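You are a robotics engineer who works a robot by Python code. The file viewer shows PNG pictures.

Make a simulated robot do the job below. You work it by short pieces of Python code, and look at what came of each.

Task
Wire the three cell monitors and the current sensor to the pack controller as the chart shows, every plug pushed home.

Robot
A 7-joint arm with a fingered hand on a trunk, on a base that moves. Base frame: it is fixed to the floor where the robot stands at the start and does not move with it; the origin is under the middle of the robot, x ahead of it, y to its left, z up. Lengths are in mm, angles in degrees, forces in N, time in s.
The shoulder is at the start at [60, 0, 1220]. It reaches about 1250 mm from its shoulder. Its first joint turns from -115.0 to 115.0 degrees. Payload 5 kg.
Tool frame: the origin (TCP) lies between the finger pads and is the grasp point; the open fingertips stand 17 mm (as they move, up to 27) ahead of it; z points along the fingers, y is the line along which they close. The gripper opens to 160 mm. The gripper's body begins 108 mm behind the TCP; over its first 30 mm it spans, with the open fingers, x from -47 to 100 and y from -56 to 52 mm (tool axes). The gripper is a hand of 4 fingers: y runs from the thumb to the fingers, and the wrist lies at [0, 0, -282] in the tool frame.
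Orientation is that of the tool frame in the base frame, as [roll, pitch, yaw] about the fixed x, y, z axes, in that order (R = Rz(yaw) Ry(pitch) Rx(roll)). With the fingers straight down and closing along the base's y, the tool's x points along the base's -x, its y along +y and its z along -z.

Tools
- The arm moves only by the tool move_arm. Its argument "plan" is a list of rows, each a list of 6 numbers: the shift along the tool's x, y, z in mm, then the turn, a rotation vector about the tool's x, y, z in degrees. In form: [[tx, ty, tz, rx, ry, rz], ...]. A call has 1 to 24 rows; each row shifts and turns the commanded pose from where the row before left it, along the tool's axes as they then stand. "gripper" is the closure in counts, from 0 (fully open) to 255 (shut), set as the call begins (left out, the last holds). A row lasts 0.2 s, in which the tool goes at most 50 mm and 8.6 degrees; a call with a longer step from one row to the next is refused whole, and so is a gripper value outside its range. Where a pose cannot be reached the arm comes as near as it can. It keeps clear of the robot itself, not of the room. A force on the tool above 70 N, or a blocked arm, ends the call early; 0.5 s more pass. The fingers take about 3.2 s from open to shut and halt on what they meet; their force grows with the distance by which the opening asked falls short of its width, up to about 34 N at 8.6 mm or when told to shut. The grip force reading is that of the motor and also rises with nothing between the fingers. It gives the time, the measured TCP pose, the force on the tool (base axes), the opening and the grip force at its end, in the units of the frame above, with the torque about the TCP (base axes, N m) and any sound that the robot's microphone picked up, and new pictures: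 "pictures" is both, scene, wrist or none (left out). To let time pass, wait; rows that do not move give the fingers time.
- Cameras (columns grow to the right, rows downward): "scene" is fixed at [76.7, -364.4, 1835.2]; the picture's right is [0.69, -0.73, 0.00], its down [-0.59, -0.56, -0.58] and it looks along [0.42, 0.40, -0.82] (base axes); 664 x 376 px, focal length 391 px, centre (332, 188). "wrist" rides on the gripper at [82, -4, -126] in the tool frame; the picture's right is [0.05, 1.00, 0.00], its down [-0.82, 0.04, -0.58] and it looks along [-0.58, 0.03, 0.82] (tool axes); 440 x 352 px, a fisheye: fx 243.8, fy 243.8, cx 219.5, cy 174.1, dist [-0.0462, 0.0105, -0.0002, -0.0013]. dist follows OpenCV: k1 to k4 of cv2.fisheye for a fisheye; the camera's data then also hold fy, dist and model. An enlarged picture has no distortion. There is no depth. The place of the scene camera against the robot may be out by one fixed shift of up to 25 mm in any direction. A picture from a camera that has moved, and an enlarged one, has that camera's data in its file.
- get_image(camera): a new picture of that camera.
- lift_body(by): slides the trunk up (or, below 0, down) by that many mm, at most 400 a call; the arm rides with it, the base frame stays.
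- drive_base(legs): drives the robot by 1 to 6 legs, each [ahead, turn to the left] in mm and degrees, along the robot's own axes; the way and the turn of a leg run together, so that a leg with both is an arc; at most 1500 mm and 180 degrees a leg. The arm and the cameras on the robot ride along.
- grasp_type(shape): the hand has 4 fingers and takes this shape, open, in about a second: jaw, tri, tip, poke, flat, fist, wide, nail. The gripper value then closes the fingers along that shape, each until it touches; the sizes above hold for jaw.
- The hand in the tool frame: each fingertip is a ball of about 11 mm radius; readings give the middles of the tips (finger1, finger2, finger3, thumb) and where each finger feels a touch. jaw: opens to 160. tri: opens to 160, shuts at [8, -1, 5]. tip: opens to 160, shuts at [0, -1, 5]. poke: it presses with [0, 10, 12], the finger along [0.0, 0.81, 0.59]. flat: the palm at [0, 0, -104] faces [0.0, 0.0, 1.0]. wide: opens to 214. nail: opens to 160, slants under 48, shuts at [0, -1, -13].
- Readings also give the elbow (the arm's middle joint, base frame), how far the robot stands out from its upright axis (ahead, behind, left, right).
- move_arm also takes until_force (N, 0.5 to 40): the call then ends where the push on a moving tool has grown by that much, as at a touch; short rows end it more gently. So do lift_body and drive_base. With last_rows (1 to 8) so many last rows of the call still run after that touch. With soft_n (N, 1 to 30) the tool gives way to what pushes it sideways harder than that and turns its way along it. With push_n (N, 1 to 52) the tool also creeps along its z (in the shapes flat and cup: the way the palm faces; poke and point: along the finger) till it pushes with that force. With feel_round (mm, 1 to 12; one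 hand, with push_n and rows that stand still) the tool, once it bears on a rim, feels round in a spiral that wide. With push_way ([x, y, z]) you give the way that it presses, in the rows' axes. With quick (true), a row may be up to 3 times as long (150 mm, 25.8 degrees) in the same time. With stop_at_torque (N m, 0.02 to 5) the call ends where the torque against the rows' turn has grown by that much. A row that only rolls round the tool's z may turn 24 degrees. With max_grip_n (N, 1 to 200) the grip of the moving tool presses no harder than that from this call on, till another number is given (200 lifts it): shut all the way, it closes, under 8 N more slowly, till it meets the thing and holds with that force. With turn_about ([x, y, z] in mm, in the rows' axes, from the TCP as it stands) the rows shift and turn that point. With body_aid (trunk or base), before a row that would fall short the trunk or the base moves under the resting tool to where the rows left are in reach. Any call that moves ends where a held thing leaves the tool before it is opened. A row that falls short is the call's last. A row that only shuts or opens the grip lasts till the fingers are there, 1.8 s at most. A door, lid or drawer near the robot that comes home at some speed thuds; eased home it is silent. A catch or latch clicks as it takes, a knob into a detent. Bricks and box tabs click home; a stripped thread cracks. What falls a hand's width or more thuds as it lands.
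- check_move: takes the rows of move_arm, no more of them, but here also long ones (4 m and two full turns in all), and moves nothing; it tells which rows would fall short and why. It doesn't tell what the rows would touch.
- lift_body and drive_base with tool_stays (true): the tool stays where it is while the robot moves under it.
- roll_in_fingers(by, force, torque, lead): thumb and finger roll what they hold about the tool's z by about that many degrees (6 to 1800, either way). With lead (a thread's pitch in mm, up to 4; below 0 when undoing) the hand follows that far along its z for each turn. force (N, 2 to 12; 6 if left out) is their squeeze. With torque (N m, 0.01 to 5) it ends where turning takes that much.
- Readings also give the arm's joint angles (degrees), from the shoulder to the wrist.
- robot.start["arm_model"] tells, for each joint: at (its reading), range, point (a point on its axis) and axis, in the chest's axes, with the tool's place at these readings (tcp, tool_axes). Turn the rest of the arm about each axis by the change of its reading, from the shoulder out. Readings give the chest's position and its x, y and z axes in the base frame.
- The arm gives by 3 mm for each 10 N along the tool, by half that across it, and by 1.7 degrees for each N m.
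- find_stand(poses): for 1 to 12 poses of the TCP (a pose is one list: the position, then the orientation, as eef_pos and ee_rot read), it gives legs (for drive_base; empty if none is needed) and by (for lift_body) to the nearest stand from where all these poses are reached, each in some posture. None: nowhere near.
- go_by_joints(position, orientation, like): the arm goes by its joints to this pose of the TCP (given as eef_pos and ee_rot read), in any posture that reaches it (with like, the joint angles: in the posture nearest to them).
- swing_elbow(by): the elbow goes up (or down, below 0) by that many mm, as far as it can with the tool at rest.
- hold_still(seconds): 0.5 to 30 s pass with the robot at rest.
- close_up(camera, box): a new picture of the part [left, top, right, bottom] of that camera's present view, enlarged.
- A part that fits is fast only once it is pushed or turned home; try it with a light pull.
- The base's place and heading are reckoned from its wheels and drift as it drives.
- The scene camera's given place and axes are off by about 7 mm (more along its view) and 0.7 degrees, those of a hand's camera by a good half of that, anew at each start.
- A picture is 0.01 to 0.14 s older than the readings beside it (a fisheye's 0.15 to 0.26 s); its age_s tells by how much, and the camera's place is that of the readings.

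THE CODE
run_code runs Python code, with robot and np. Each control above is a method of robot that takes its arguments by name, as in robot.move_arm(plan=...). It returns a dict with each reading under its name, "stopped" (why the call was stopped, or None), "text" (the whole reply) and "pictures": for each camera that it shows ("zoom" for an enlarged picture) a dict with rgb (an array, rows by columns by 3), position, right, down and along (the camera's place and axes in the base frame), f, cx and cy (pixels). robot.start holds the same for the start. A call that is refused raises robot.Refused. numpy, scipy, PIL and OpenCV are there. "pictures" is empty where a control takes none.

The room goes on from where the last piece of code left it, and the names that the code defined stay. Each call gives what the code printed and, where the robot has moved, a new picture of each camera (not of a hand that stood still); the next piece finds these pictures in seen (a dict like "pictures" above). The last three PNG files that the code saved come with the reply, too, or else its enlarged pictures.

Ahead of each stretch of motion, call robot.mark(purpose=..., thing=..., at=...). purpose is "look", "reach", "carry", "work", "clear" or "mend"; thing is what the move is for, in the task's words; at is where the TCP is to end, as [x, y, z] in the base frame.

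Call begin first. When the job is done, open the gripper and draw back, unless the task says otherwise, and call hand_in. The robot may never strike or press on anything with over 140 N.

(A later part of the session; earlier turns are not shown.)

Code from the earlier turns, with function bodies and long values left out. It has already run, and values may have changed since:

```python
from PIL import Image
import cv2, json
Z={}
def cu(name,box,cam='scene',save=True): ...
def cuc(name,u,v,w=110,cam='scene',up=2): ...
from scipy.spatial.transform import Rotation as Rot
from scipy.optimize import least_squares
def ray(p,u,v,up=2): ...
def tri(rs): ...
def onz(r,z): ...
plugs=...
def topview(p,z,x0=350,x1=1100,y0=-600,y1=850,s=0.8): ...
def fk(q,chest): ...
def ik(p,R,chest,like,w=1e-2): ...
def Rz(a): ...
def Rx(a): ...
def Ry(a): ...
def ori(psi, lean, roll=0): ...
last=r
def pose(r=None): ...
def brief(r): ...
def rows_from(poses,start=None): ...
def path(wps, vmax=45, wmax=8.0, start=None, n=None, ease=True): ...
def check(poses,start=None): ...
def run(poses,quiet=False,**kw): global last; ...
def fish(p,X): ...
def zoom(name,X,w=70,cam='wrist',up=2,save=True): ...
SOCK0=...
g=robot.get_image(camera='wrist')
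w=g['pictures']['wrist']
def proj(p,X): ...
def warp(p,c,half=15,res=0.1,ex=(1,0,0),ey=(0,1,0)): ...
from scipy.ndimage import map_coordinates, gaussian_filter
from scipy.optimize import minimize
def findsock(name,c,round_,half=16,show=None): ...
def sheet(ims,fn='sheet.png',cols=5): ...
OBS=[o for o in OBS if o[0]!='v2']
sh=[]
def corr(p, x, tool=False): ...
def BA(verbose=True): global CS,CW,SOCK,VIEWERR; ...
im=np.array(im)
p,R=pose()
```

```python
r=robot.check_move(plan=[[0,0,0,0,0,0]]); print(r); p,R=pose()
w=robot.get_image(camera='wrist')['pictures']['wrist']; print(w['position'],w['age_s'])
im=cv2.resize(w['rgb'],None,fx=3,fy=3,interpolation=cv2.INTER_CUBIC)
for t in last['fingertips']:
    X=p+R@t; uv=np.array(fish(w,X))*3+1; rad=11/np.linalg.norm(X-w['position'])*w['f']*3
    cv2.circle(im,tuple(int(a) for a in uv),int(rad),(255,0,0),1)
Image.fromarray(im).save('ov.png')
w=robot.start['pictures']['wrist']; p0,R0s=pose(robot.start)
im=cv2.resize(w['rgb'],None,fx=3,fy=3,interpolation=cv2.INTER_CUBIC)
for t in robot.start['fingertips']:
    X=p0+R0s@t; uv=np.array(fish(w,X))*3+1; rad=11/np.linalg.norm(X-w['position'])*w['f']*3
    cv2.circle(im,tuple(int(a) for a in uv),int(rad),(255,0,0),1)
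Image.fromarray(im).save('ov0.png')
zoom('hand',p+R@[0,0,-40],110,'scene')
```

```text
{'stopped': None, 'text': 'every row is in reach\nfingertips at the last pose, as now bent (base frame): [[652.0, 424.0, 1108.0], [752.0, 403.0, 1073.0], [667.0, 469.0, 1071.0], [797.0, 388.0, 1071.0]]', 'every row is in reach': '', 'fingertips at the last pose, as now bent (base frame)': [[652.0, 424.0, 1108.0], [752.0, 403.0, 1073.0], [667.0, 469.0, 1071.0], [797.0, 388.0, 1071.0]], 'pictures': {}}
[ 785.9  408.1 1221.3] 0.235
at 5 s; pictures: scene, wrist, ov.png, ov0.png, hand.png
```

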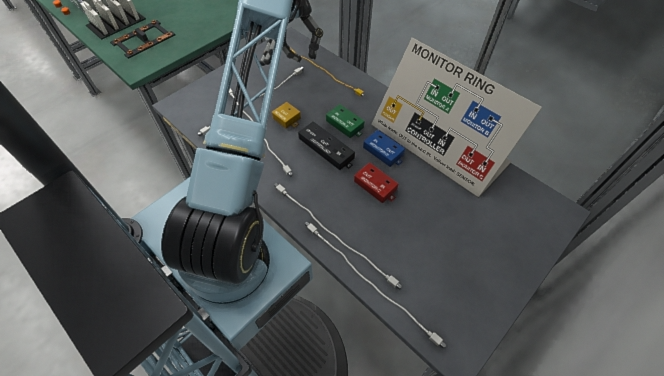

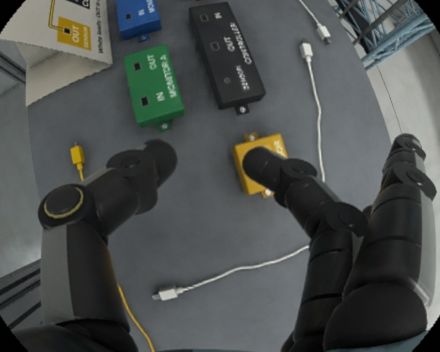

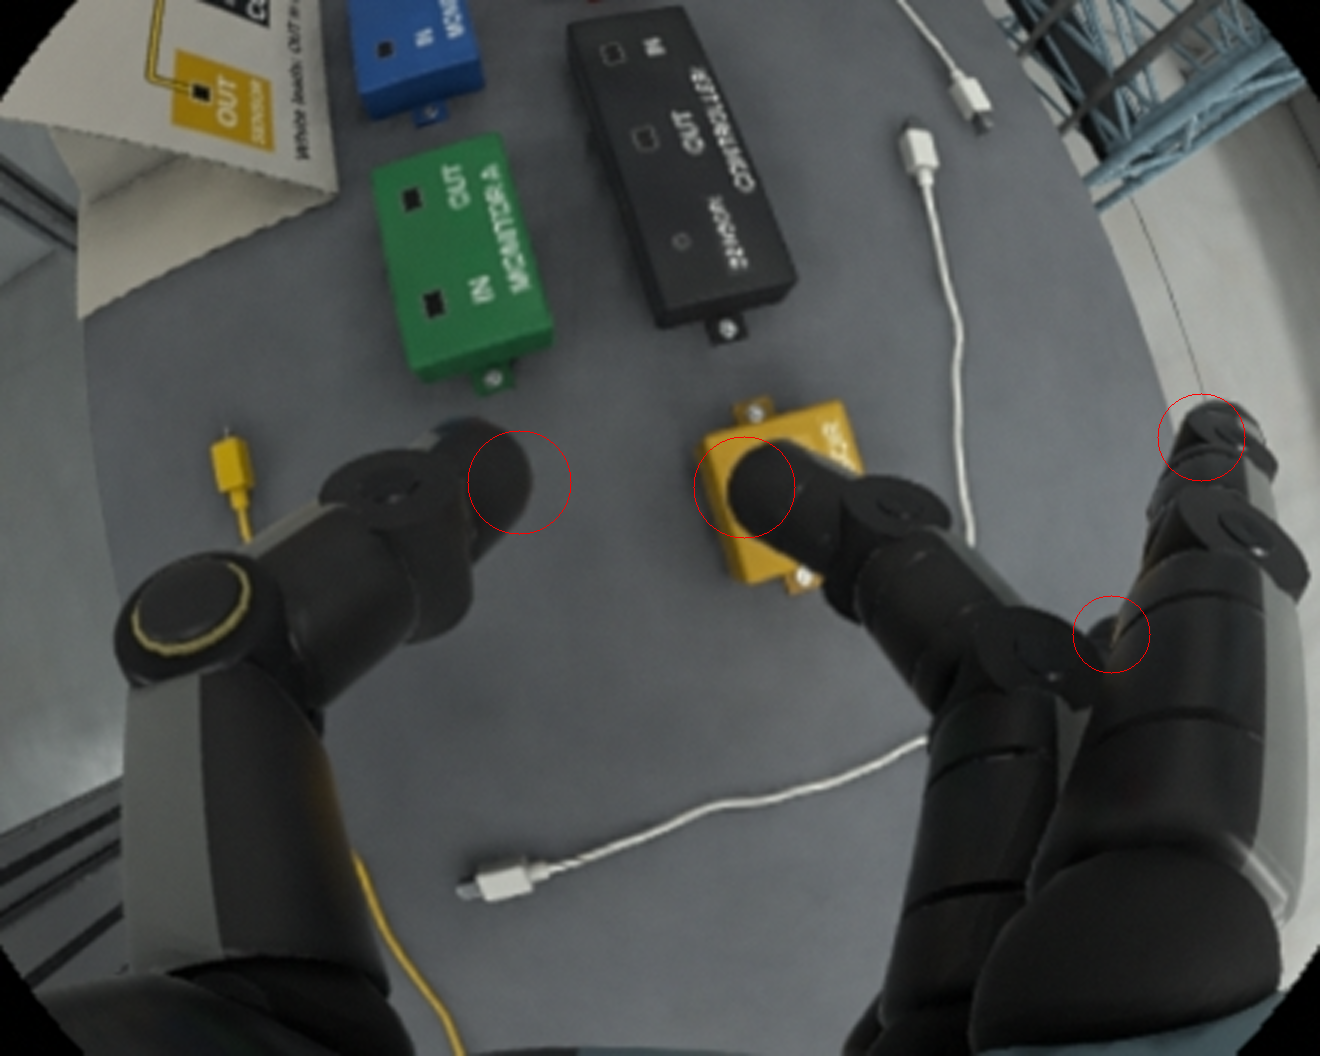

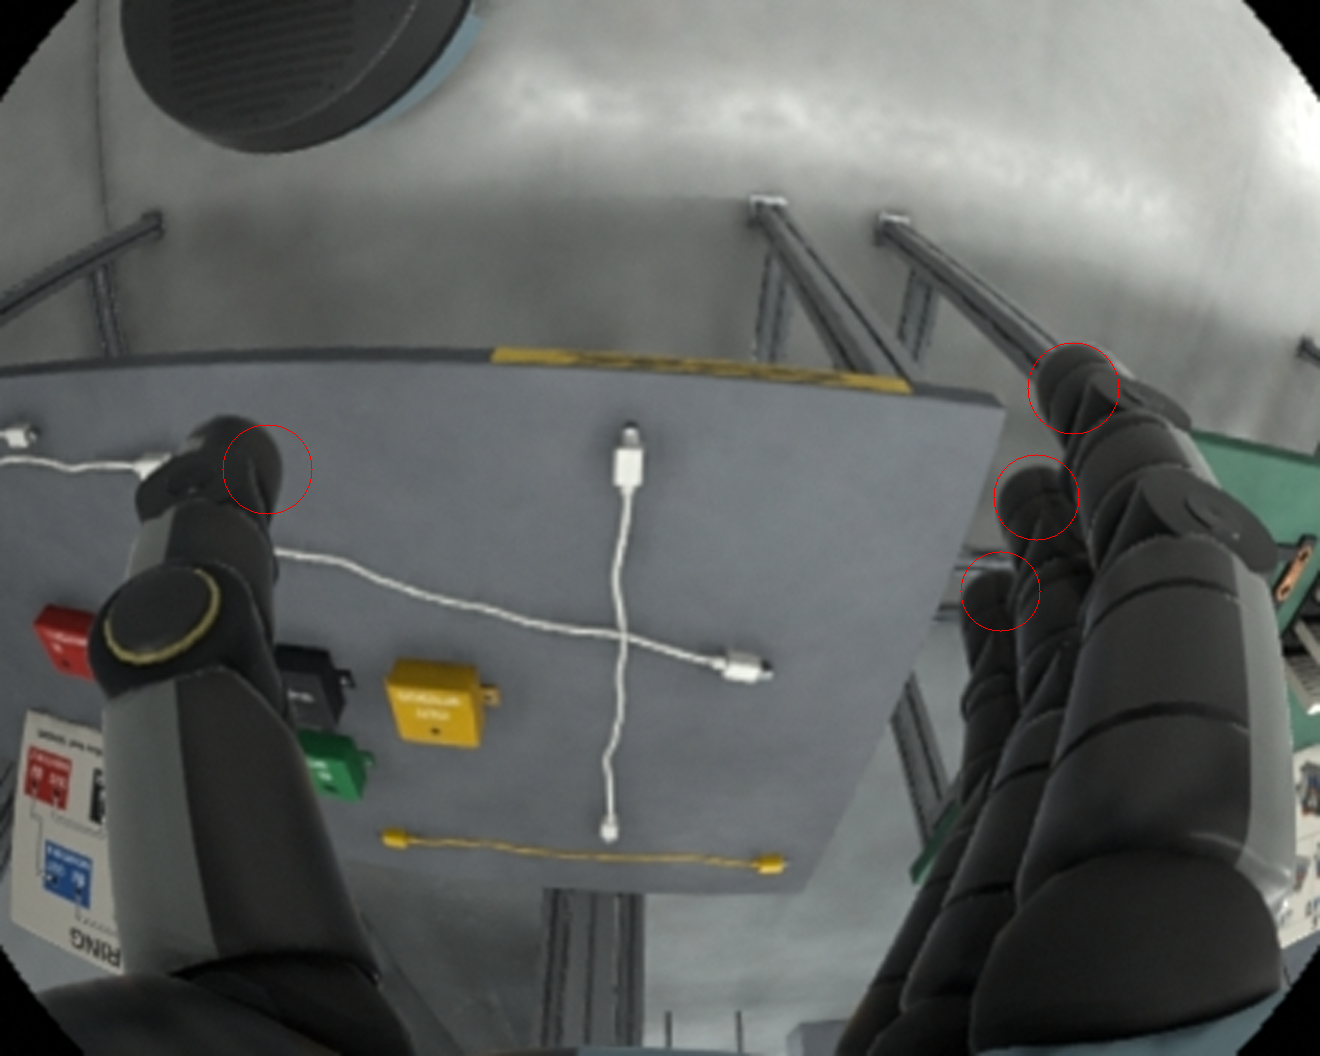

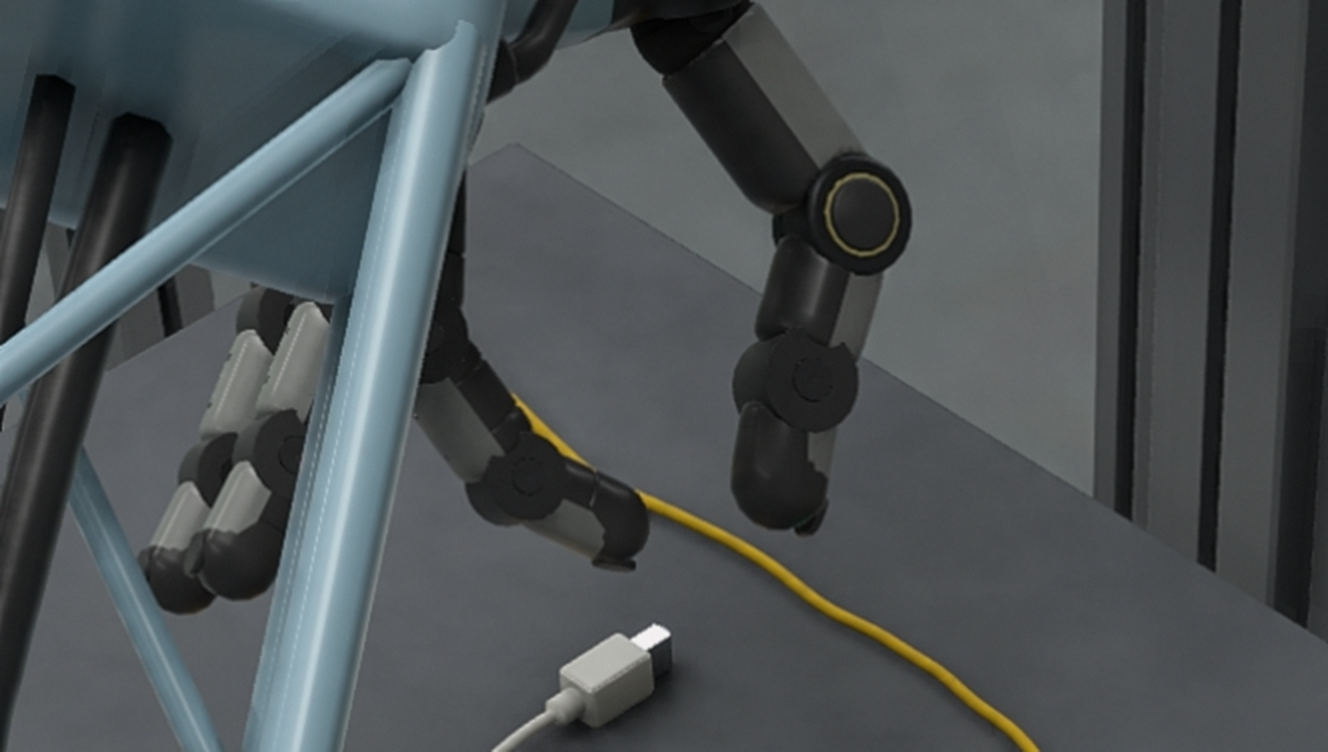

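```python
last=robot.hold_still(seconds=0.5); brief(last)
sh=[]
for n in ['Cs','Kout','Kin','Ain','Aout','Bin']:
    zoom('v2b_'+n,SOCK[n],70,save=False); findsock('v2b_'+n,np.array(SOCK0[n])+[26,5,0],n in('S','Cs'),half=8,show=sh)
print(Z['v2b_Cs']['position'])
def ovtips(name='tips',w=190):
    p,R=pose(); z=zoom(name,p+R@[0,-5,3],w,save=False); im=cv2.resize(z['rgb'],None,fx=2,fy=2,interpolation=cv2.INTER_CUBIC); z=corr(z,CW)
    for t in last['fingertips']:
        X=p+R@t; uv=proj(z,X)*2; rad=11/((X-z['position'])@z['along'])*z['f']*2
        cv2.circle(im,tuple(int(a) for a in uv),int(rad),(255,0,0),1)
    Image.fromarray(im).save('ov.png')
ovtips()
```

```text
{'stopped': None, 'time': 5.6, 'eef_pos': [768.7, 400.8, 1071.7], 'ee_rot': [176.4, -38.0, -108.1], 'ft_force': [0.6, 1.2, 0.4], 'moment': [-0.01, 0.0, 0.03], 'width': 35.6, 'gripper_force': 0.0, 'fingertips': [[29.9, 118.3, -8.9], [0.0, 27.7, 5.5], [-30.3, 118.2, -8.8], [-0.4, -29.5, 4.3]], 'joint angles': [-29.8, 56.8, 21.9, 62.6, -29.5, 101.0, -108.1], 'elbow': [559.8, 234.8, 1460.4]}
mean force: [-0.35, -0.22, 0.31]
v2b_Cs [703.03 284.03 913.  ] th 0.0 size 6.89 7.07 score 5.7
v2b_Kout [701.66 224.11 913.  ] th -1.3 size 9.53 13.29 score 6.3
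v2b_Kin [700.31 163.85 913.  ] th -1.4 size 9.54 13.30 score 6.2
v2b_Ain [819.31 279.29 913.  ] th -1.4 size 9.54 13.27 score 5.3
v2b_Aout [818.09 220.9  913.  ] th -1.4 size 9.54 13.29 score 5.7
v2b_Bin [815.78 113.91 913.  ] th -0.5 size 9.58 13.38 score 5.0
[ 783.5  408.4 1221.4]
at 6 s; pictures: scene, wrist, ov.png
```

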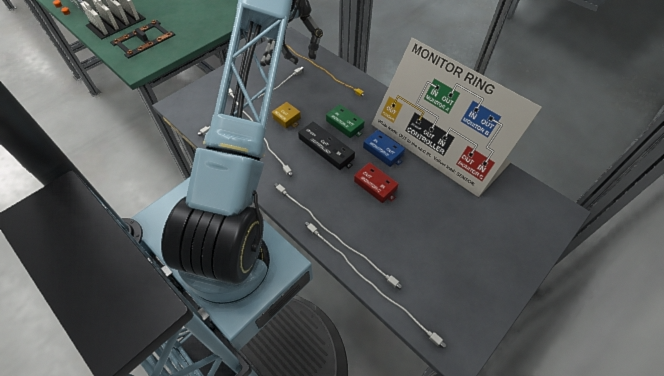

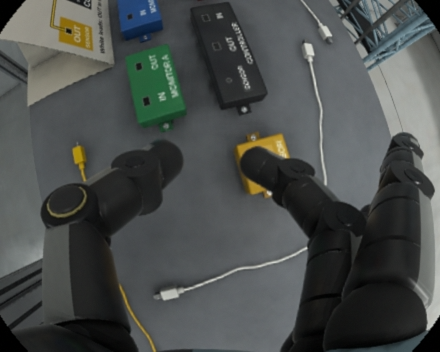

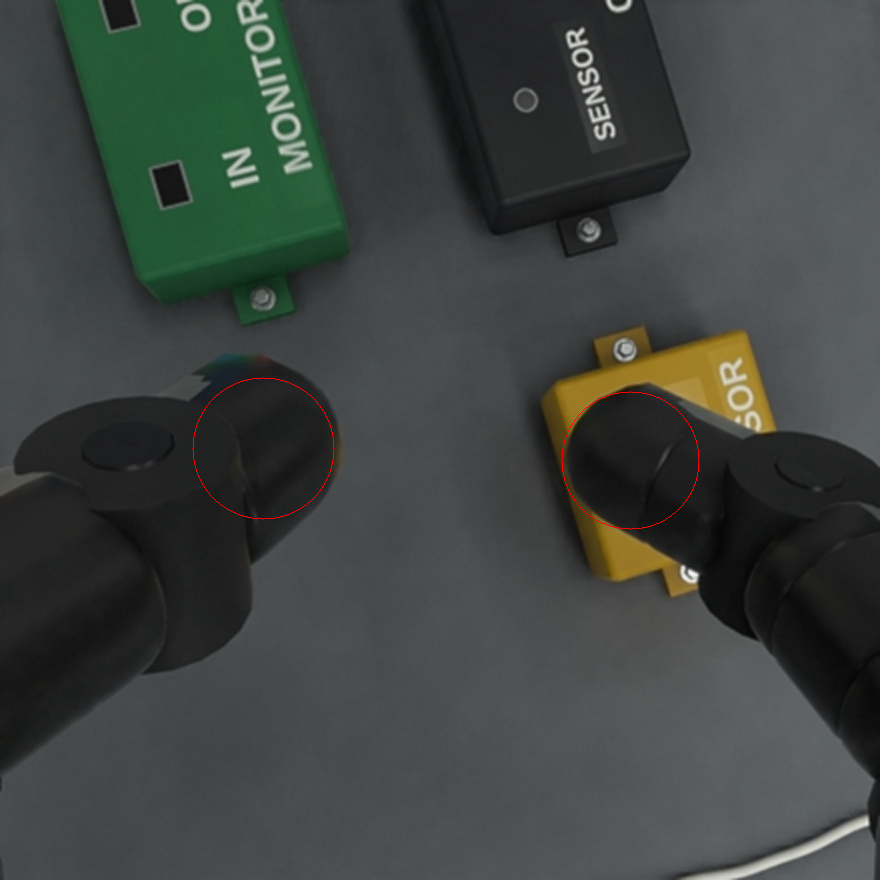

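```python
for n in ['Cs','Ain','Bin']:
    out=[]
    for v in ('v2_','v2b_'):
        uv=findsock(v+n,np.array(SOCK0[n])+[24,5,0],n in('S','Cs'),half=6); p=Z[v+n]
        out.append((uv-[p['cx'],p['cy']])/p['f'])
    print(n,np.degrees(out[1]-out[0]))
for v in ('w3','v1_S','v2_Cs','v2b_Cs'):
    p=Z[v]; pt,Rt=p.get('tool',pose(robot.start)); B=np.c_[p['right'],p['down'],p['along']]
    print(v,p['position'],Rt.T@(p['position']-pt),Rot.from_matrix(Rt.T@B).as_euler('xyz',degrees=True),Rot.from_matrix(B).as_euler('xyz',degrees=True))
ch=np.array(last['chest position']); print(last['text']); pp,RR,_=fk(np.array(last['joint angles']),ch); print(pp,Rot.from_matrix(RR).as_euler('xyz',degrees=True))
```

```text
v2_Cs [706.42 283.56 913.  ] th 0.3 size 6.91 7.21 score 5.9
v2b_Cs [703.03 284.03 913.  ] th 0.0 size 6.89 7.07 score 5.7
Cs [ 0.42 -0.02]
v2_Ain [822.74 278.78 913.  ] th -1.3 size 9.54 13.32 score 5.7
v2b_Ain [819.31 279.29 913.  ] th -1.4 size 9.54 13.27 score 5.3
Ain [0.47 0.02]
v2_Bin [819.44 112.76 913.  ] th -1.4 size 9.56 13.39 score 5.2
v2b_Bin [815.78 113.91 913.  ] th -0.5 size 9.58 13.38 score 5.0
Bin [0.58 0.2 ]
w3 [ 219.3  557.9 1261.6] [  81.4   -5.1 -126.5] [-35.23  -0.02  87.1 ] [144.77   0.02  92.9 ]
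v1_S [ 345.8  557.8 1261.1] [  81.11   -5.34 -124.76] [-35.35  -0.02  87.03] [144.75   0.02  92.87]
v2_Cs [ 785.9  408.1 1221.3] [  82.18   -5.45 -126.3 ] [-35.31   0.02  87.13] [-177.4    -4.85  162.05]
v2b_Cs [ 783.5  408.4 1221.4] [  82.85   -3.82 -125.73] [-35.3   -0.06  87.04] [-177.4    -4.61  162.06]
time: 5.6
eef_pos: [768.7, 400.8, 1071.7]
ee_rot: [176.4, -38.0, -108.1]
ft_force: [0.6, 1.2, 0.4]
mean force: [-0.35, -0.22, 0.31]
moment: [-0.01, 0.0, 0.03]
width: 35.6
gripper_force: 0.0
shape: tip
fingertips: [[29.9, 118.3, -8.9], [0.0, 27.7, 5.5], [-30.3, 118.2, -8.8], [-0.4, -29.5, 4.3]]
joint angles: [-29.8, 56.8, 21.9, 62.6, -29.5, 101.0, -108.1]
elbow: [559.8, 234.8, 1460.4]
trunk travel left (down, up): [-575.0, 415.0]
robot x, y, heading: [123.0, 1.2, -0.0]
stands out: [777.0, 310.0, 628.0, 350.0]
chest position: [123.3, 0.1, 1218.7]
chest axes: [[1.0, -0.0011, -0.0001], [0.0011, 1.0, -0.0003], [0.0001, 0.0003, 1.0]]
[ 768.    402.04 1071.69] [ 176.4   -37.84 -107.99]
at 6 s; pictures: none, as the robot has not moved
```

```python
OBS=[o for o in OBS if o[0]!='v2']
for n in ['Cs','Kout','Kin','Ain','Aout','Bin']: OBS.append(('v2',n,'v2b_'+n,findsock('v2b_'+n,np.array(SOCK0[n])+[22,6,0],n in('S','Cs'),half=6)))
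VS={'v0':5,'v1':4}
def BA(verbose=True):
    global CW,CS,SOCK,VIEWERR
    names=list(SOCK0); views=sorted({o[0] for o in OBS if o[0]!='scene'})
    def unpack(x):
        return x[:6],x[6:12],{n:np.r_[x[13+2*i:15+2*i],x[12]] for i,n in enumerate(names)},{v:x[33+6*i:39+6*i] for i,v in enumerate(views)}
    def f(x):
        cw,cs,S,ve=unpack(x); r=[]
        for v,n,zn,uv in OBS:
            p=corr(Z[zn],cs) if v=='scene' else corr(Z[zn],cw+ve[v])
            dist=(S[n]-p['position'])@p['along']
            r+=list((proj(p,S[n])-uv)*dist/p['f']/(0.15 if v!='v0' else .4))
        r+=list(cw/[2.5,2.5,4,.3,.3,.3])+list(cs/[15,15,18,.6,.6,.6])
        for v in views: r+=list(ve[v]/(np.array([.6,.6,.6,.1,.1,.1])*VS.get(v,1)))
        r+=[(x[12]-ZTOP[0])/ZTOP[1]]
        return np.array(r)
    x0=np.r_[np.zeros(12),900,np.array([SOCK0[n][:2] for n in names]).ravel(),np.zeros(6*len(views))]
    s=least_squares(f,x0,loss='soft_l1',f_scale=2); CW,CS,SOCK,VIEWERR=unpack(s.x)
    sd=np.sqrt(np.diag(np.linalg.inv(s.jac.T@s.jac)))
    if verbose:
        print('cost %.1f'%s.cost,'CW',CW,'sd',sd[:6]); print('CS',CS,'z %.1f sd %.1f'%(s.x[12],sd[12]),sd[13:15])
        print({k:v[:2].round(1).tolist() for k,v in SOCK.items()}); print({k:v.round(1).tolist() for k,v in list(VIEWERR.items())[-4:]})
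        print('maxres',np.abs(s.fun[:2*len(OBS)]).max())
ZTOP=(900,50); BA()
def cam(n):
    p=Z[n]
    return corr(p,CS) if abs(p['position'][2]-1835.2)<.01 else corr(p,CW)
# plug frame: origin at body centre, x toward tip, y across the narrow width, z the tall side
DIM={'w':dict(L=24.5,W=14.5,H=17,r=1.2,tl=12.5,tw=7.6,th=11.5,bl=9,br=4.3),'y':dict(L=24.5,W=14.5,H=17,r=1.2,tl=10,tw=5.5,th=5.5,bl=9,br=4.3)}
def sdbox(P,c,h,r):
    q=np.abs(P-c)-(np.array(h)-r); return np.linalg.norm(np.maximum(q,0),axis=-1)+np.minimum(q.max(-1),0)-r
def sdcyl(P,x0,x1,r): return np.maximum(np.hypot(P[...,1],P[...,2])-r,np.maximum(x0-P[...,0],P[...,0]-x1))
def plug_edges(D,kind,cl):
    pts=[];dirs=[];wt=[]
    boxes=[(np.zeros(3),np.array([D['L'],D['W'],D['H']])/2,D['r'],1.,(0,1,2))]
    if kind=='w': boxes.append((np.array([D['L']/2+(D['tl']-2)/2,0,0]),np.array([D['tl']-2,D['tw'],D['th']])/2,.3,.6,(0,)))
    for c,h,r,w,axes in boxes:
        for k in axes:
            i,j=[a for a in range(3) if a!=k]; e=np.eye(3)[k]
            for si in(-1,1):
                for sj in(-1,1):
                    n1=si*np.eye(3)[i];n2=sj*np.eye(3)[j]; m=c+n1*(h[i]-r)+n2*(h[j]-r); v=cl-m
                    v1,v2=n1@v>0,n2@v>0
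                    if v1 and v2: n=(n1+n2)/2**.5; ww=w*.4
                    else:
                        n=np.cross(e,v); n/=np.linalg.norm(n); n*=np.sign(n@(n1+n2)); ww=w if (v1 or v2) else 0
                    for t in np.linspace(-1,1,9): pts.append(m+n*r+e*t*(h[k]-r)*.85); dirs.append(e); wt.append(ww)
    cyls=[(-D['L']/2-D['bl']+2,-D['L']/2-.5,D['br'],.7)]+([(D['L']/2+.5,D['L']/2+D['tl']-2.5,D['tw']/2,.4)] if kind=='y' else [])
    for x0,x1,r,w in cyls:
        n=np.cross([1,0,0],cl); n/=np.linalg.norm(n)
        for s in(-1,1):
            for x in np.linspace(x0,x1,6): pts.append(np.array([x,0,0])+s*r*n); dirs.append(np.eye(3)[0]); wt.append(w)
    return np.array(pts),np.array(dirs),np.array(wt)
def sdseg(P,a,b,r):
    t=np.clip((P-a)@(b-a)/((b-a)@(b-a)),0,1); return np.linalg.norm(P-a-t[...,None]*(b-a),axis=-1)-r
def visible(D,kind,pts,cl,c,R,occ):
    v=cl-pts; v/=np.linalg.norm(v,axis=1)[:,None]; P=pts[:,None]+v[:,None]*np.arange(.8,60,.8)[None,:,None]
    sd=np.minimum(sdbox(P,0,np.array([D['L'],D['W'],D['H']])/2,D['r']),sdcyl(P,-D['L']/2-D['bl'],0,D['br']))
    sd=np.minimum(sd,sdbox(P,np.array([D['L']/2+D['tl']/2,0,0]),np.array([D['tl'],D['tw'],D['th']])/2,.3 if kind=='w' else 2.5))
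    ok=sd.min(1)>-.15
    for a,b,r in occ: ok&=sdseg(P@R.T+c,a,b,r).min(1)>0
    return ok
def finger_occ(r=None):
    r=r or last; p,R=pose(r); f=np.array(r['fingertips'][1]); t=np.array(r['fingertips'][3])
    return [(p+R@f,p+R@(f+[0,26,-24]),13),(p+R@(t+[0,-1.5,0]),p+R@(t+[0,-26,-24]),15)]
def fitplug(views,kind,model,x0,prior=None,occ=(),ranges=(2.5,1.5,1.,.6,.5),show='fit.png',verbose=True):
    # model(x)->(c,R,D)
    x=np.array(x0,float); cams=[cam(v) if isinstance(v,str) else v for v in views]
    ims=[gaussian_filter(np.sqrt(p['rgb'].astype(float)),(.8,.8,0)) for p in cams]
    def geom(x,p):
        c,R,D=model(x); cl=R.T@(p['position']-c); pts,dirs,wt=plug_edges(D,kind,cl); return c,R,D,cl,pts,dirs,wt
    for rg in ranges:
        T=[]
        for p,im in zip(cams,ims):
            c,R,D,cl,pts,dirs,wt=geom(x,p); wt=wt*visible(D,kind,pts,cl,c,R,occ)
            uv=proj(p,pts@R.T+c); t=proj(p,(pts+dirs*.5)@R.T+c)-uv; t/=np.linalg.norm(t,axis=1)[:,None]; n=np.c_[-t[:,1],t[:,0]]
            sc=p['f']/((c-p['position'])@p['along']); s=np.arange(-rg*sc-1,rg*sc+1.01,.25)
            prof=0
            for k in(-1.5,0,1.5):
                q=uv[:,None]+n[:,None]*s[None,:,None]+t[:,None]*k-.5
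                prof=prof+np.stack([map_coordinates(im[...,ch],[q[...,1],q[...,0]],order=1,mode='nearest') for ch in range(3)],-1)/3
            g=np.linalg.norm(np.gradient(prof,axis=1),axis=-1)*4; i=(g*np.exp(-.5*(s/(rg*sc*1.2))**2)).argmax(1)
            for _ in range(6):
                a=np.arange(len(i)); i=np.clip(i+np.sign(g[a,np.minimum(i+1,len(s)-1)]-g[a,np.maximum(i-1,0)]).astype(int)*(np.maximum(g[a,np.minimum(i+1,len(s)-1)],g[a,np.maximum(i-1,0)])>g[a,i]),0,len(s)-1)
            gm=g[np.arange(len(i)),i]; wt=wt*np.clip(gm/.6,0,1)*((i>0)&(i<len(s)-1))
            T.append((uv+n*s[i][:,None],n,wt,sc))
        def f(x):
            r=[]
            for p,(tu,n,wt,sc) in zip(cams,T):
                c,R,D,cl,pts,dirs,_=geom(x,p); r.append(((proj(p,pts@R.T+c)-tu)*n).sum(1)/sc*wt/.25)
            if prior: r.append(prior(x))
            return np.concatenate(r)
        s_=least_squares(f,x,loss='cauchy',f_scale=max(1,rg*1.5),diff_step=None,x_scale=1.0); x=s_.x
    out=[]
    for p,(tu,n,wt,sc) in zip(cams,T):
        c,R,D,cl,pts,dirs,_=geom(x,p); uv=proj(p,pts@R.T+c); c0=proj(p,c); k=520/(sc*62)
        M=np.array([[k,0,260-(c0[0]-.5)*k],[0,k,260-(c0[1]-.5)*k]]); im=cv2.warpAffine(p['rgb'],M,(520,520),flags=cv2.INTER_CUBIC)
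        for q,w in zip(uv,wt):
            if w>0: cv2.circle(im,tuple(np.round((q-c0)*k+260).astype(int).tolist()),1,(255,0,0),-1)
        q=proj(p,c+R@[D['L']/2+D['tl'],0,0]); cv2.drawMarker(im,tuple(np.round((q-c0)*k+260).astype(int).tolist()),(0,255,0),0,9)
        out.append(im)
        if verbose: e=((uv-tu)*n).sum(1)[wt>.2]/sc; print(' n',len(e),'med err mm %.2f'%np.median(np.abs(e)),end=';')
    if show: sheet(out,show,cols=min(3,len(out)))
    if verbose: print()
    return x
ZT=SOCK['S'][2]-31
zoom('v2b_Yn',[945,303,880],60,save=False); zoom('v2b_F',[875,550,880],60,save=False); zoom('v2b_M',[525,235,880],60,save=False)
P0={k:onz(ray(cam(a[0]),*a[1:]),ZT+17) for k,a in plugs.items()}; print(P0)
YAW0={'N':180,'L':76,'F':0,'Yf':86,'Yn':-90,'M':-104,'P1':90,'P2':-90,'Q1':90,'Q2':-91}
keys=['L','W','H','tw','th','br']
res={}
for k in ['Q2','P2','Q1','P1','M','N','F','L']:
    def model(x):
        D=dict(DIM['w']); D.update(zip(keys,x[3:])); return np.array([x[0],x[1],ZT+8.5]),Rz(x[2]),D
    d0=np.array([DIM['w'][q] for q in keys])
    x=fitplug([plugs[k][0]],'w',model,[*P0[k][:2],YAW0[k],*d0],prior=lambda x:(x[3:]-d0)/1.5,show='fit_%s.png'%k if k in('Q2','M','N') else None); print(k,x); res[k]=x
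```

```text
v2b_Cs [703.03 284.03 913.  ] th 0.0 size 6.89 7.07 score 5.7
v2b_Kout [701.66 224.11 913.  ] th -1.3 size 9.53 13.29 score 6.3
v2b_Kin [700.31 163.85 913.  ] th -1.4 size 9.54 13.30 score 6.2
v2b_Ain [819.31 279.29 913.  ] th -1.4 size 9.54 13.27 score 5.3
v2b_Aout [818.09 220.9  913.  ] th -1.4 size 9.54 13.29 score 5.7
v2b_Bin [815.78 113.91 913.  ] th -0.5 size 9.58 13.38 score 5.0
cost 3.6 CW [ 1.65 -1.27  1.49 -0.04  0.47 -0.21] sd [2.37 2.24 3.71 0.19 0.23 0.26]
CS [  2.   -11.11   0.09  -0.65   0.35  -0.04] z 900.5 sd 3.9 [2.27 2.41]
{'S': [698.3, 407.8], 'Cs': [695.8, 279.4], 'Kout': [694.7, 217.4], 'Kin': [693.5, 155.1], 'Cout': [691.2, 36.8], 'Cin': [690.1, -23.3], 'Ain': [816.3, 275.3], 'Aout': [815.2, 215.1], 'Bin': [813.2, 104.9], 'Bout': [812.0, 44.7]}
{'v0': [1.7, 0.5, -0.5, -0.3, 0.1, 0.0], 'v1': [0.5, 0.3, 0.1, -0.1, 0.1, -0.0], 'v2': [-0.0, -0.1, 0.0, 0.0, 0.0, -0.0]}
maxres 0.3570535473948415
{'N': array([449.69, 554.42, 886.47]), 'L': array([624.02, 645.04, 886.47]), 'F': array([871.66, 547.56, 886.47]), 'Yf': array([951.43, 726.15, 886.47]), 'Yn': array([942.98, 305.32, 886.47]), 'M': array([525.45, 235.87, 886.47]), 'P1': array([463.25, 197.97, 886.47]), 'P2': array([ 466.84, -222.58,  886.47]), 'Q1': array([432.93,  36.16, 886.47]), 'Q2': array([ 424.59, -383.94,  886.47])}
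 n 112 med err mm 0.05;
Q2 [ 425.1  -384.24  -91.18   25.91   16.16   13.45    8.14   11.71    4.49]
 n 104 med err mm 0.05;
P2 [ 467.21 -222.46  -89.36   25.59   15.83   14.27    8.04   11.46    4.48]
 n 103 med err mm 0.07;
Q1 [433.12  36.74  88.95  25.68  15.69  14.58   7.92  11.51   4.48]
 n 109 med err mm 0.11;
P1 [463.65 198.7   90.52  26.03  15.51  14.88   8.11  11.29   4.45]
 n 95 med err mm 0.09;
M [ 525.84  236.66 -103.44   25.93   15.25   16.07    8.25   11.6     4.48]
 n 94 med err mm 0.18;
N [449.9  555.2  183.12  25.57  16.16  14.75   8.2   14.25   4.03]
 n 101 med err mm 0.09;
F [872.38 548.64  -0.9   26.    16.02  14.77   7.86  11.47   4.53]
 n 97 med err mm 0.10;
L [624.98 646.65  76.98  26.35  15.61  15.07   7.63  11.16   4.44]
at 6 s; pictures: fit_Q2.png, fit_M.png, fit_N.png
```

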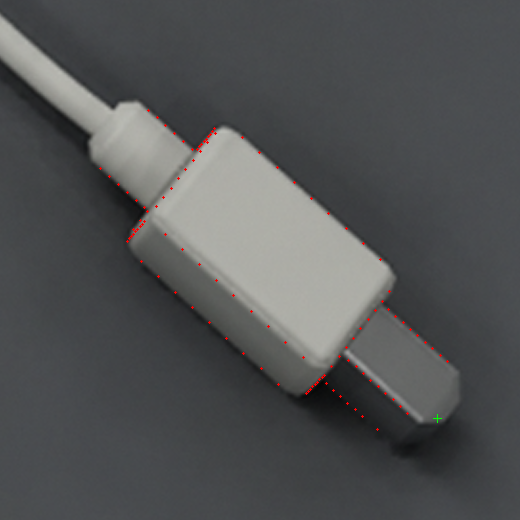

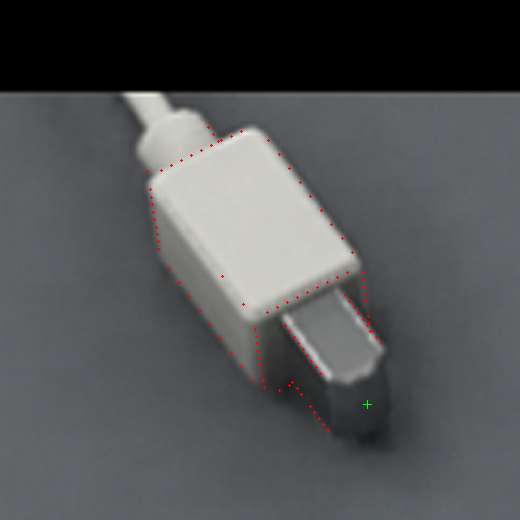

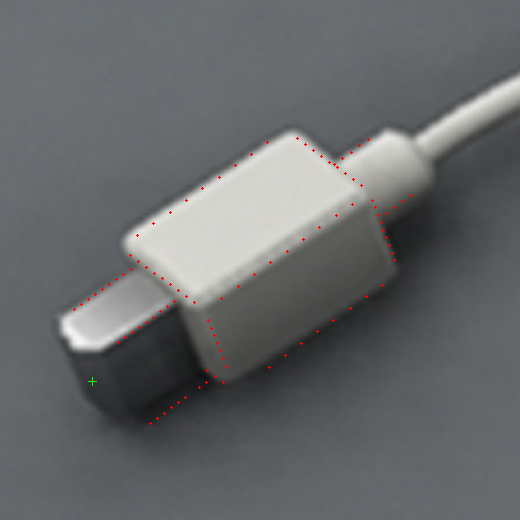

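```python
import inspect
_pe=plug_edges
CREASE=0.0
def plug_edges(D,kind,cl):
    pts,dirs,wt=_pe(D,kind,cl); wt=wt.copy(); wt[np.isclose(wt,.4)&(np.arange(len(wt))<108)]=CREASE
    return pts,dirs,wt
DIM['w'].update(L=26,W=15,H=16,tw=8,th=12,br=4.5,tl=13.5,bl=9); DIM['y'].update(L=26,W=15,H=16,br=4.5,tl=10,bl=9)
allr=[]
for k,v in [('Q2','p3'),('P2','p2'),('Q1','p4'),('P1','p1'),('M','v1_M'),('M','v2b_M'),('L','v1_L'),('L','w2'),('N','w1'),('N','v1_N'),('F','v2b_F'),('F','s2')]:
    def model(x):
        D=dict(DIM['w']); D.update(zip(keys,x[3:])); return np.array([x[0],x[1],ZT+8]),Rz(x[2]),D
    d0=np.array([DIM['w'][q] for q in keys])
    x=fitplug([v],'w',model,[*res[k][:3],*d0],prior=lambda x:(x[3:]-d0)/1.5,ranges=(3,2,1.5,1,.6,.5),show='fit_%s.png'%v if v in('v1_L','v2b_F') else None,verbose=False); print(k,v,x); allr.append(x)
print(np.median(allr,0)[3:])
keys2=['L','W','H','tw','br']
for v in ['s3','v1_Yn','v2b_Yn']:
    def model(x):
        D=dict(DIM['y']); D.update(zip(keys2,x[3:])); return np.array([x[0],x[1],ZT+8]),Rz(x[2]),D
    d0=np.array([DIM['y'][q] for q in keys2])
    x=fitplug([v],'y',model,[*P0['Yn'][:2],-90,*d0],prior=lambda x:(x[3:]-d0)/1.5,ranges=(3,2,1.5,1,.6,.5),verbose=False); print(v,x)
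```

```text
Q2 p3 [ 425.26 -384.27  -91.15   25.81   15.56   15.22    8.11   11.95    4.5 ]
P2 p2 [ 467.4  -222.36  -89.6    25.57   15.25   15.75    8.02   11.85    4.48]
Q1 p4 [433.32  36.96  89.02  25.59  15.59  14.99   7.91  11.68   4.5 ]
P1 p1 [463.87 199.03  90.51  25.84  15.43  15.23   8.04  11.18   4.45]
M v1_M [ 525.56  239.13 -103.66   28.77   18.27   10.34    8.32   11.3     4.2 ]
M v2b_M [ 530.32  241.58 -103.4    25.41   15.52   15.33    8.22   11.65    4.5 ]
L v1_L [624.48 647.53  78.06  25.38  15.5   15.06   8.28  12.28   4.45]
L w2 [617.87 648.94  56.63  26.09  12.1   16.49   0.31   9.81   2.15]
N w1 [451.77 556.6  179.78  25.71  15.74  16.05  15.89  11.99   2.02]
N v1_N [450.9  556.86 179.2   24.88  15.82  16.33   7.45  11.99   4.46]
F v2b_F [874.31 551.16  -1.29  25.49  15.49  15.2    7.81  11.78   4.52]
F s2 [872.86 549.18  -1.16  25.86  15.71  15.17   7.8   11.49   4.45]
[25.65 15.54 15.23  8.03 11.73  4.46]
s3 [944.58 306.55 -91.33  25.38  15.62  15.04   0.5    4.4 ]
v1_Yn [939.79 309.86 -91.53  25.16  14.93  15.07   1.7    4.18]
v2b_Yn [945.58 307.95 -90.97  28.52  14.83  16.35   1.74   4.47]
at 6 s; pictures: fit_v1_L.png, fit_v2b_F.png, fit.png
```

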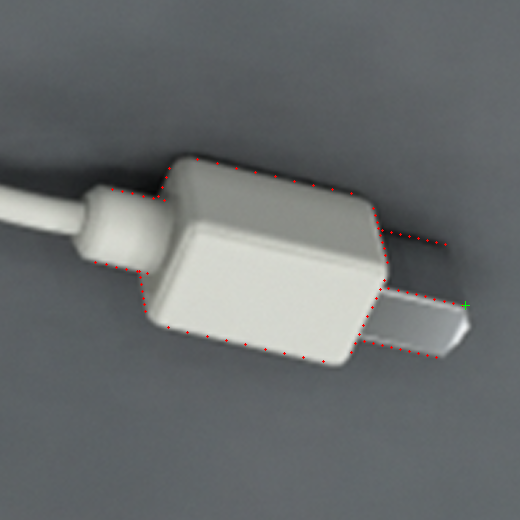

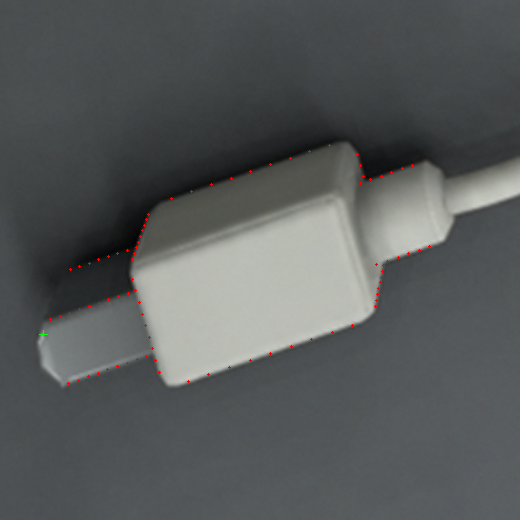

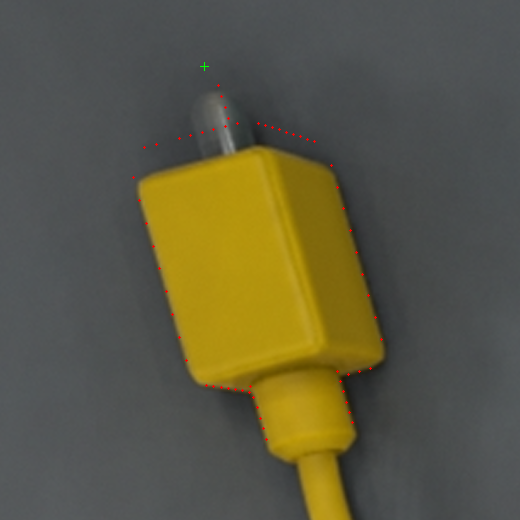

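```python
DIM['w'].update(L=25.6,W=15.5,H=15.4,tw=8,th=11.8,br=4.48,tl=13.5,bl=9); DIM['y'].update(L=25.6,W=15.5,H=15.4,br=4.48,tl=10,bl=9)
PIN=np.array([0,-1,5.])
def grasp_pose(c,yaw,lean,roll,back=4,h=12,optA=False):
    R=ori(yaw+180,-lean,roll) if optA else ori(yaw,lean,roll)
    pin=np.array([c[0],c[1],ZT+h])-back*(Rz(yaw)@[1,0,0]); return pin-R@PIN,R
def still(ps,n=2): return list(ps)+[ps[-1]]*n
pg,Rg=grasp_pose([945,306.5],-91.2,42,2)
pre=(pg+[0,14,42],Rg)
ps=path([(pg+[-40,40,110],ori(-96,41,2)),pre],vmax=40); print(len(ps)); check(ps)
run(still(ps,3),gripper=208)
zoom('v3_Yn',[945,306.5,ZT+8],90)
```

```text
8
every row is in reach
fingertips at the last pose, as now bent (base frame): [[828.0, 313.0, 962.0], [918.0, 324.0, 927.0], [828.0, 358.0, 922.0], [975.0, 325.0, 927.0]]
{'stopped': None, 'time': 8.0, 'eef_pos': [944.3, 328.1, 930.4], 'ee_rot': [177.4, -42.1, -89.5], 'ft_force': [0.1, -0.1, 0.1], 'moment': [-0.04, 0.01, 0.0], 'width': 29.9, 'gripper_force': 0.1, 'fingertips': [[30.7, 125.3, -15.5], [0.1, 25.0, 5.8], [-30.0, 125.3, -14.8], [-0.1, -27.2, 4.3]], 'joint angles': [-28.9, 76.7, 15.5, 39.4, -46.2, 96.0, -134.9], 'elbow': [614.2, 249.7, 1294.8]}
mean force: [0.43, -0.02, -0.27] | joints allow a turn about the tool's z of: [330.0, -40.0]
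err [0.  0.2 3.2] [-0.13 -0.07 -0.04]
at 8 s; pictures: scene, wrist, v3_Yn.png
```

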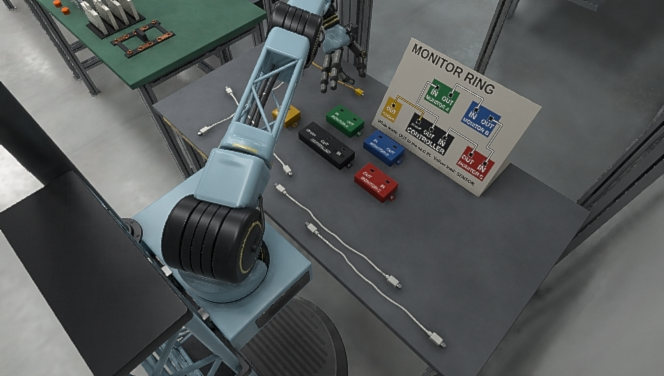

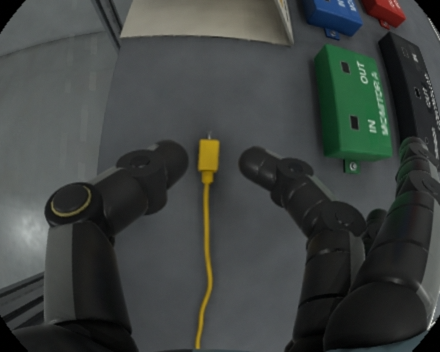

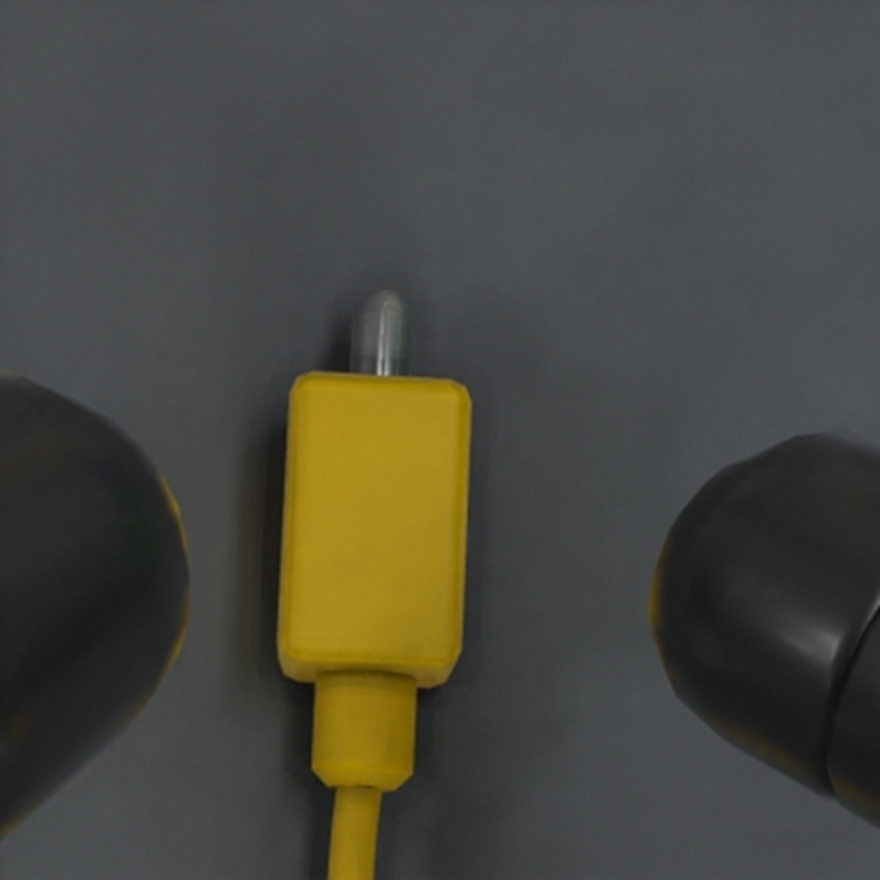

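```python
def addview(v,names,half=6,w=70,minscore=3.5):
    sh=[]
    for n in names:
        z=zoom(v+'_'+n,SOCK[n],w,save=False); Z['tmp']=corr(z,CW)
        uv=findsock('tmp',SOCK[n],n in('S','Cs'),half=half,show=sh); OBS.append((v,n,v+'_'+n,uv))
    sheet(sh,'socks.png',cols=len(sh))
addview('v3',['Ain','Aout','Bin','Kout','Kin','Cs'])
BA()
ZT=SOCK['S'][2]-31
def fit_table(v,kind,c,yaw,freez=False,rolled=False,**kw):
    R0=Rx(90) if rolled else np.eye(3)
    model=lambda x:(np.array([x[0],x[1],ZT+7.7+x[3]]),Rz(x[2])@R0,DIM[kind])
    x=fitplug(v,kind,model,[c[0],c[1],yaw,0],prior=lambda x:x[3:]/(5 if freez else .05),occ=finger_occ(),ranges=(4,3,2,1.5,1,.6,.5),**kw); print(v,x,'z',ZT+7.7+x[3]); return x
x=fit_table(['v3_Yn'],'y',[945,306.5],-91); x=fit_table(['v3_Yn'],'y',x,-91,True)
x2=fit_table(['v2b_Yn'],'y',x,-91,show=None)
```

```text
tmp [817.58 279.13 900.47] th -0.0 size 9.80 13.60 score 5.7
tmp [816.72 219.33 900.47] th -0.0 size 9.80 13.60 score 5.8
tmp [815.06 110.11 900.47] th -0.0 size 9.80 13.60 score 5.5
tmp [697.05 221.4  900.47] th -1.0 size 9.80 13.61 score 6.0
tmp [696.11 159.86 900.47] th -0.9 size 9.73 13.57 score 3.0
tmp [697.79 283.12 900.47] th -0.5 size 7.16 7.15 score 6.4
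cost 7.0 CW [ 3.71 -0.98  1.94  0.05  0.5  -0.5 ] sd [2.32 1.99 3.48 0.13 0.12 0.25]
CS [  5.1  -10.44   1.18  -0.62   0.17  -0.32] z 899.9 sd 3.6 [2.3  2.15]
{'S': [696.3, 409.0], 'Cs': [694.5, 280.6], 'Kout': [693.7, 218.6], 'Kin': [692.9, 156.4], 'Cout': [691.3, 38.1], 'Cin': [690.5, -21.9], 'Ain': [815.0, 277.3], 'Aout': [814.3, 217.1], 'Bin': [812.9, 106.9], 'Bout': [812.0, 46.7]}
{'v0': [0.6, 0.0, -0.3, -0.1, -0.0, -0.0], 'v1': [-0.0, -0.4, 0.0, 0.1, 0.0, 0.0], 'v2': [0.1, 0.5, 0.2, -0.1, 0.0, -0.1], 'v3': [0.1, -0.6, -0.1, 0.1, 0.0, 0.0]}
maxres 0.399533034698416
 n 66 med err mm 0.12;
['v3_Yn'] [945.6  312.73 -90.71  -0.  ] z 876.6413268140823
 n 66 med err mm 0.09;
['v3_Yn'] [945.59 312.51 -90.68  -1.05] z 875.5964894766355
 n 18 med err mm 0.06;
['v2b_Yn'] [945.16 310.06 -87.21  -0.  ] z 876.6438154888735
at 8 s; pictures: socks.png, fit.png
```

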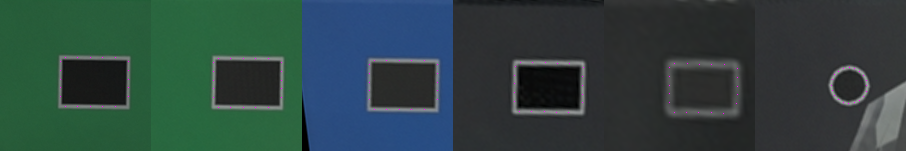

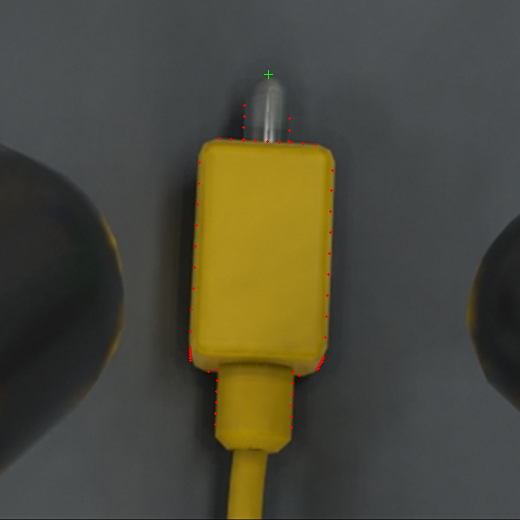

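```python
z=zoom('v3_tips',pose()[0]+pose()[1]@PIN,150,save=False)
ovtips(w=150)
p,R=pose(); c=cam('v3_Yn')
for uv in [(190,585),(648,598)]:
    o,d=ray(c,*uv); o=R.T@(o-p); d=R.T@d; print(o,o+d*(5-o[2])/d[2])
```

```text
[  80.5    -1.42 -122.94] [ -1.98 -14.88   5.  ]
[  80.5    -1.42 -122.94] [-1.   15.67  5.  ]
at 8 s; pictures: ov.png
```

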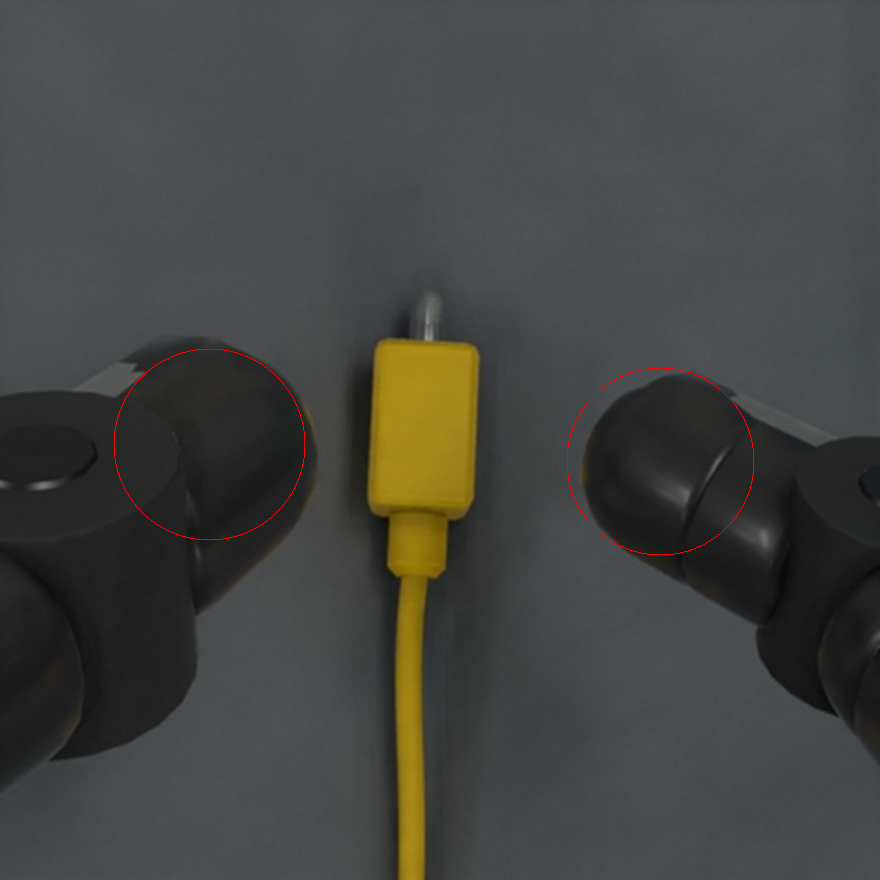

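```python
PIN=np.array([-.7,0.2,5.])
pg,Rg=grasp_pose([945.6,312.6],-90.7,42,2,back=4,h=12.5)
robot.mark(purpose='reach',thing='plug of the yellow lead',at=pg.tolist())
ps=path([(pg+[0,0,12],Rg),(pg+[0,0,-5],Rg)],vmax=5,ease=False)
run(ps,until_force=2.5); print(last['text'])
p,R=pose(); print([(p+R@t).round(1) for t in last['fingertips']],ZT)
```

```text
{'stopped': None, 'time': 10.8, 'eef_pos': [947.9, 319.7, 879.7], 'ee_rot': [177.2, -42.0, -88.9], 'ft_force': [0.6, -0.1, 0.1], 'moment': [0.02, 0.02, 0.0], 'width': 29.9, 'gripper_force': 0.1, 'fingertips': [[30.7, 125.3, -15.5], [0.1, 25.0, 5.8], [-30.0, 125.3, -14.8], [-0.1, -27.2, 4.3]], 'joint angles': [-28.6, 79.9, 14.8, 39.0, -46.5, 93.0, -134.3], 'elbow': [616.3, 247.7, 1265.5]}
touch: [-, -, -, [-8.7, -31.2, 19.3]] | joints allow a turn about the tool's z of: [320.0, -40.0]
err [ 1.9  0.3 -0.9] [-0.03  0.08 -0.07]
time: 10.8
eef_pos: [947.9, 319.7, 879.7]
ee_rot: [177.2, -42.0, -88.9]
ft_force: [0.6, -0.1, 0.1]
moment: [0.02, 0.02, 0.0]
width: 29.9
gripper_force: 0.1
shape: tip
fingertips: [[30.7, 125.3, -15.5], [0.1, 25.0, 5.8], [-30.0, 125.3, -14.8], [-0.1, -27.2, 4.3]]
touch: [-, -, -, [-8.7, -31.2, 19.3]]
joint angles: [-28.6, 79.9, 14.8, 39.0, -46.5, 93.0, -134.3]
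elbow: [616.3, 247.7, 1265.5]
joints allow a turn about the tool's z of: [320.0, -40.0]
trunk travel left (down, up): [-575.0, 415.0]
robot x, y, heading: [123.0, 1.2, -0.0]
stands out: [906.0, 310.0, 578.0, 350.0]
chest position: [123.5, 0.1, 1218.7]
chest axes: [[1.0, -0.0011, -0.0002], [0.0011, 1.0, -0.0003], [0.0002, 0.0003, 1.0]]
[array([823.7, 309. , 916.3]), array([922.7, 316.1, 876.4]), array([822.8, 353.6, 875.2]), array([974.9, 316.5, 875.5])] 868.9441909280258
at 11 s; pictures: scene, wrist
```

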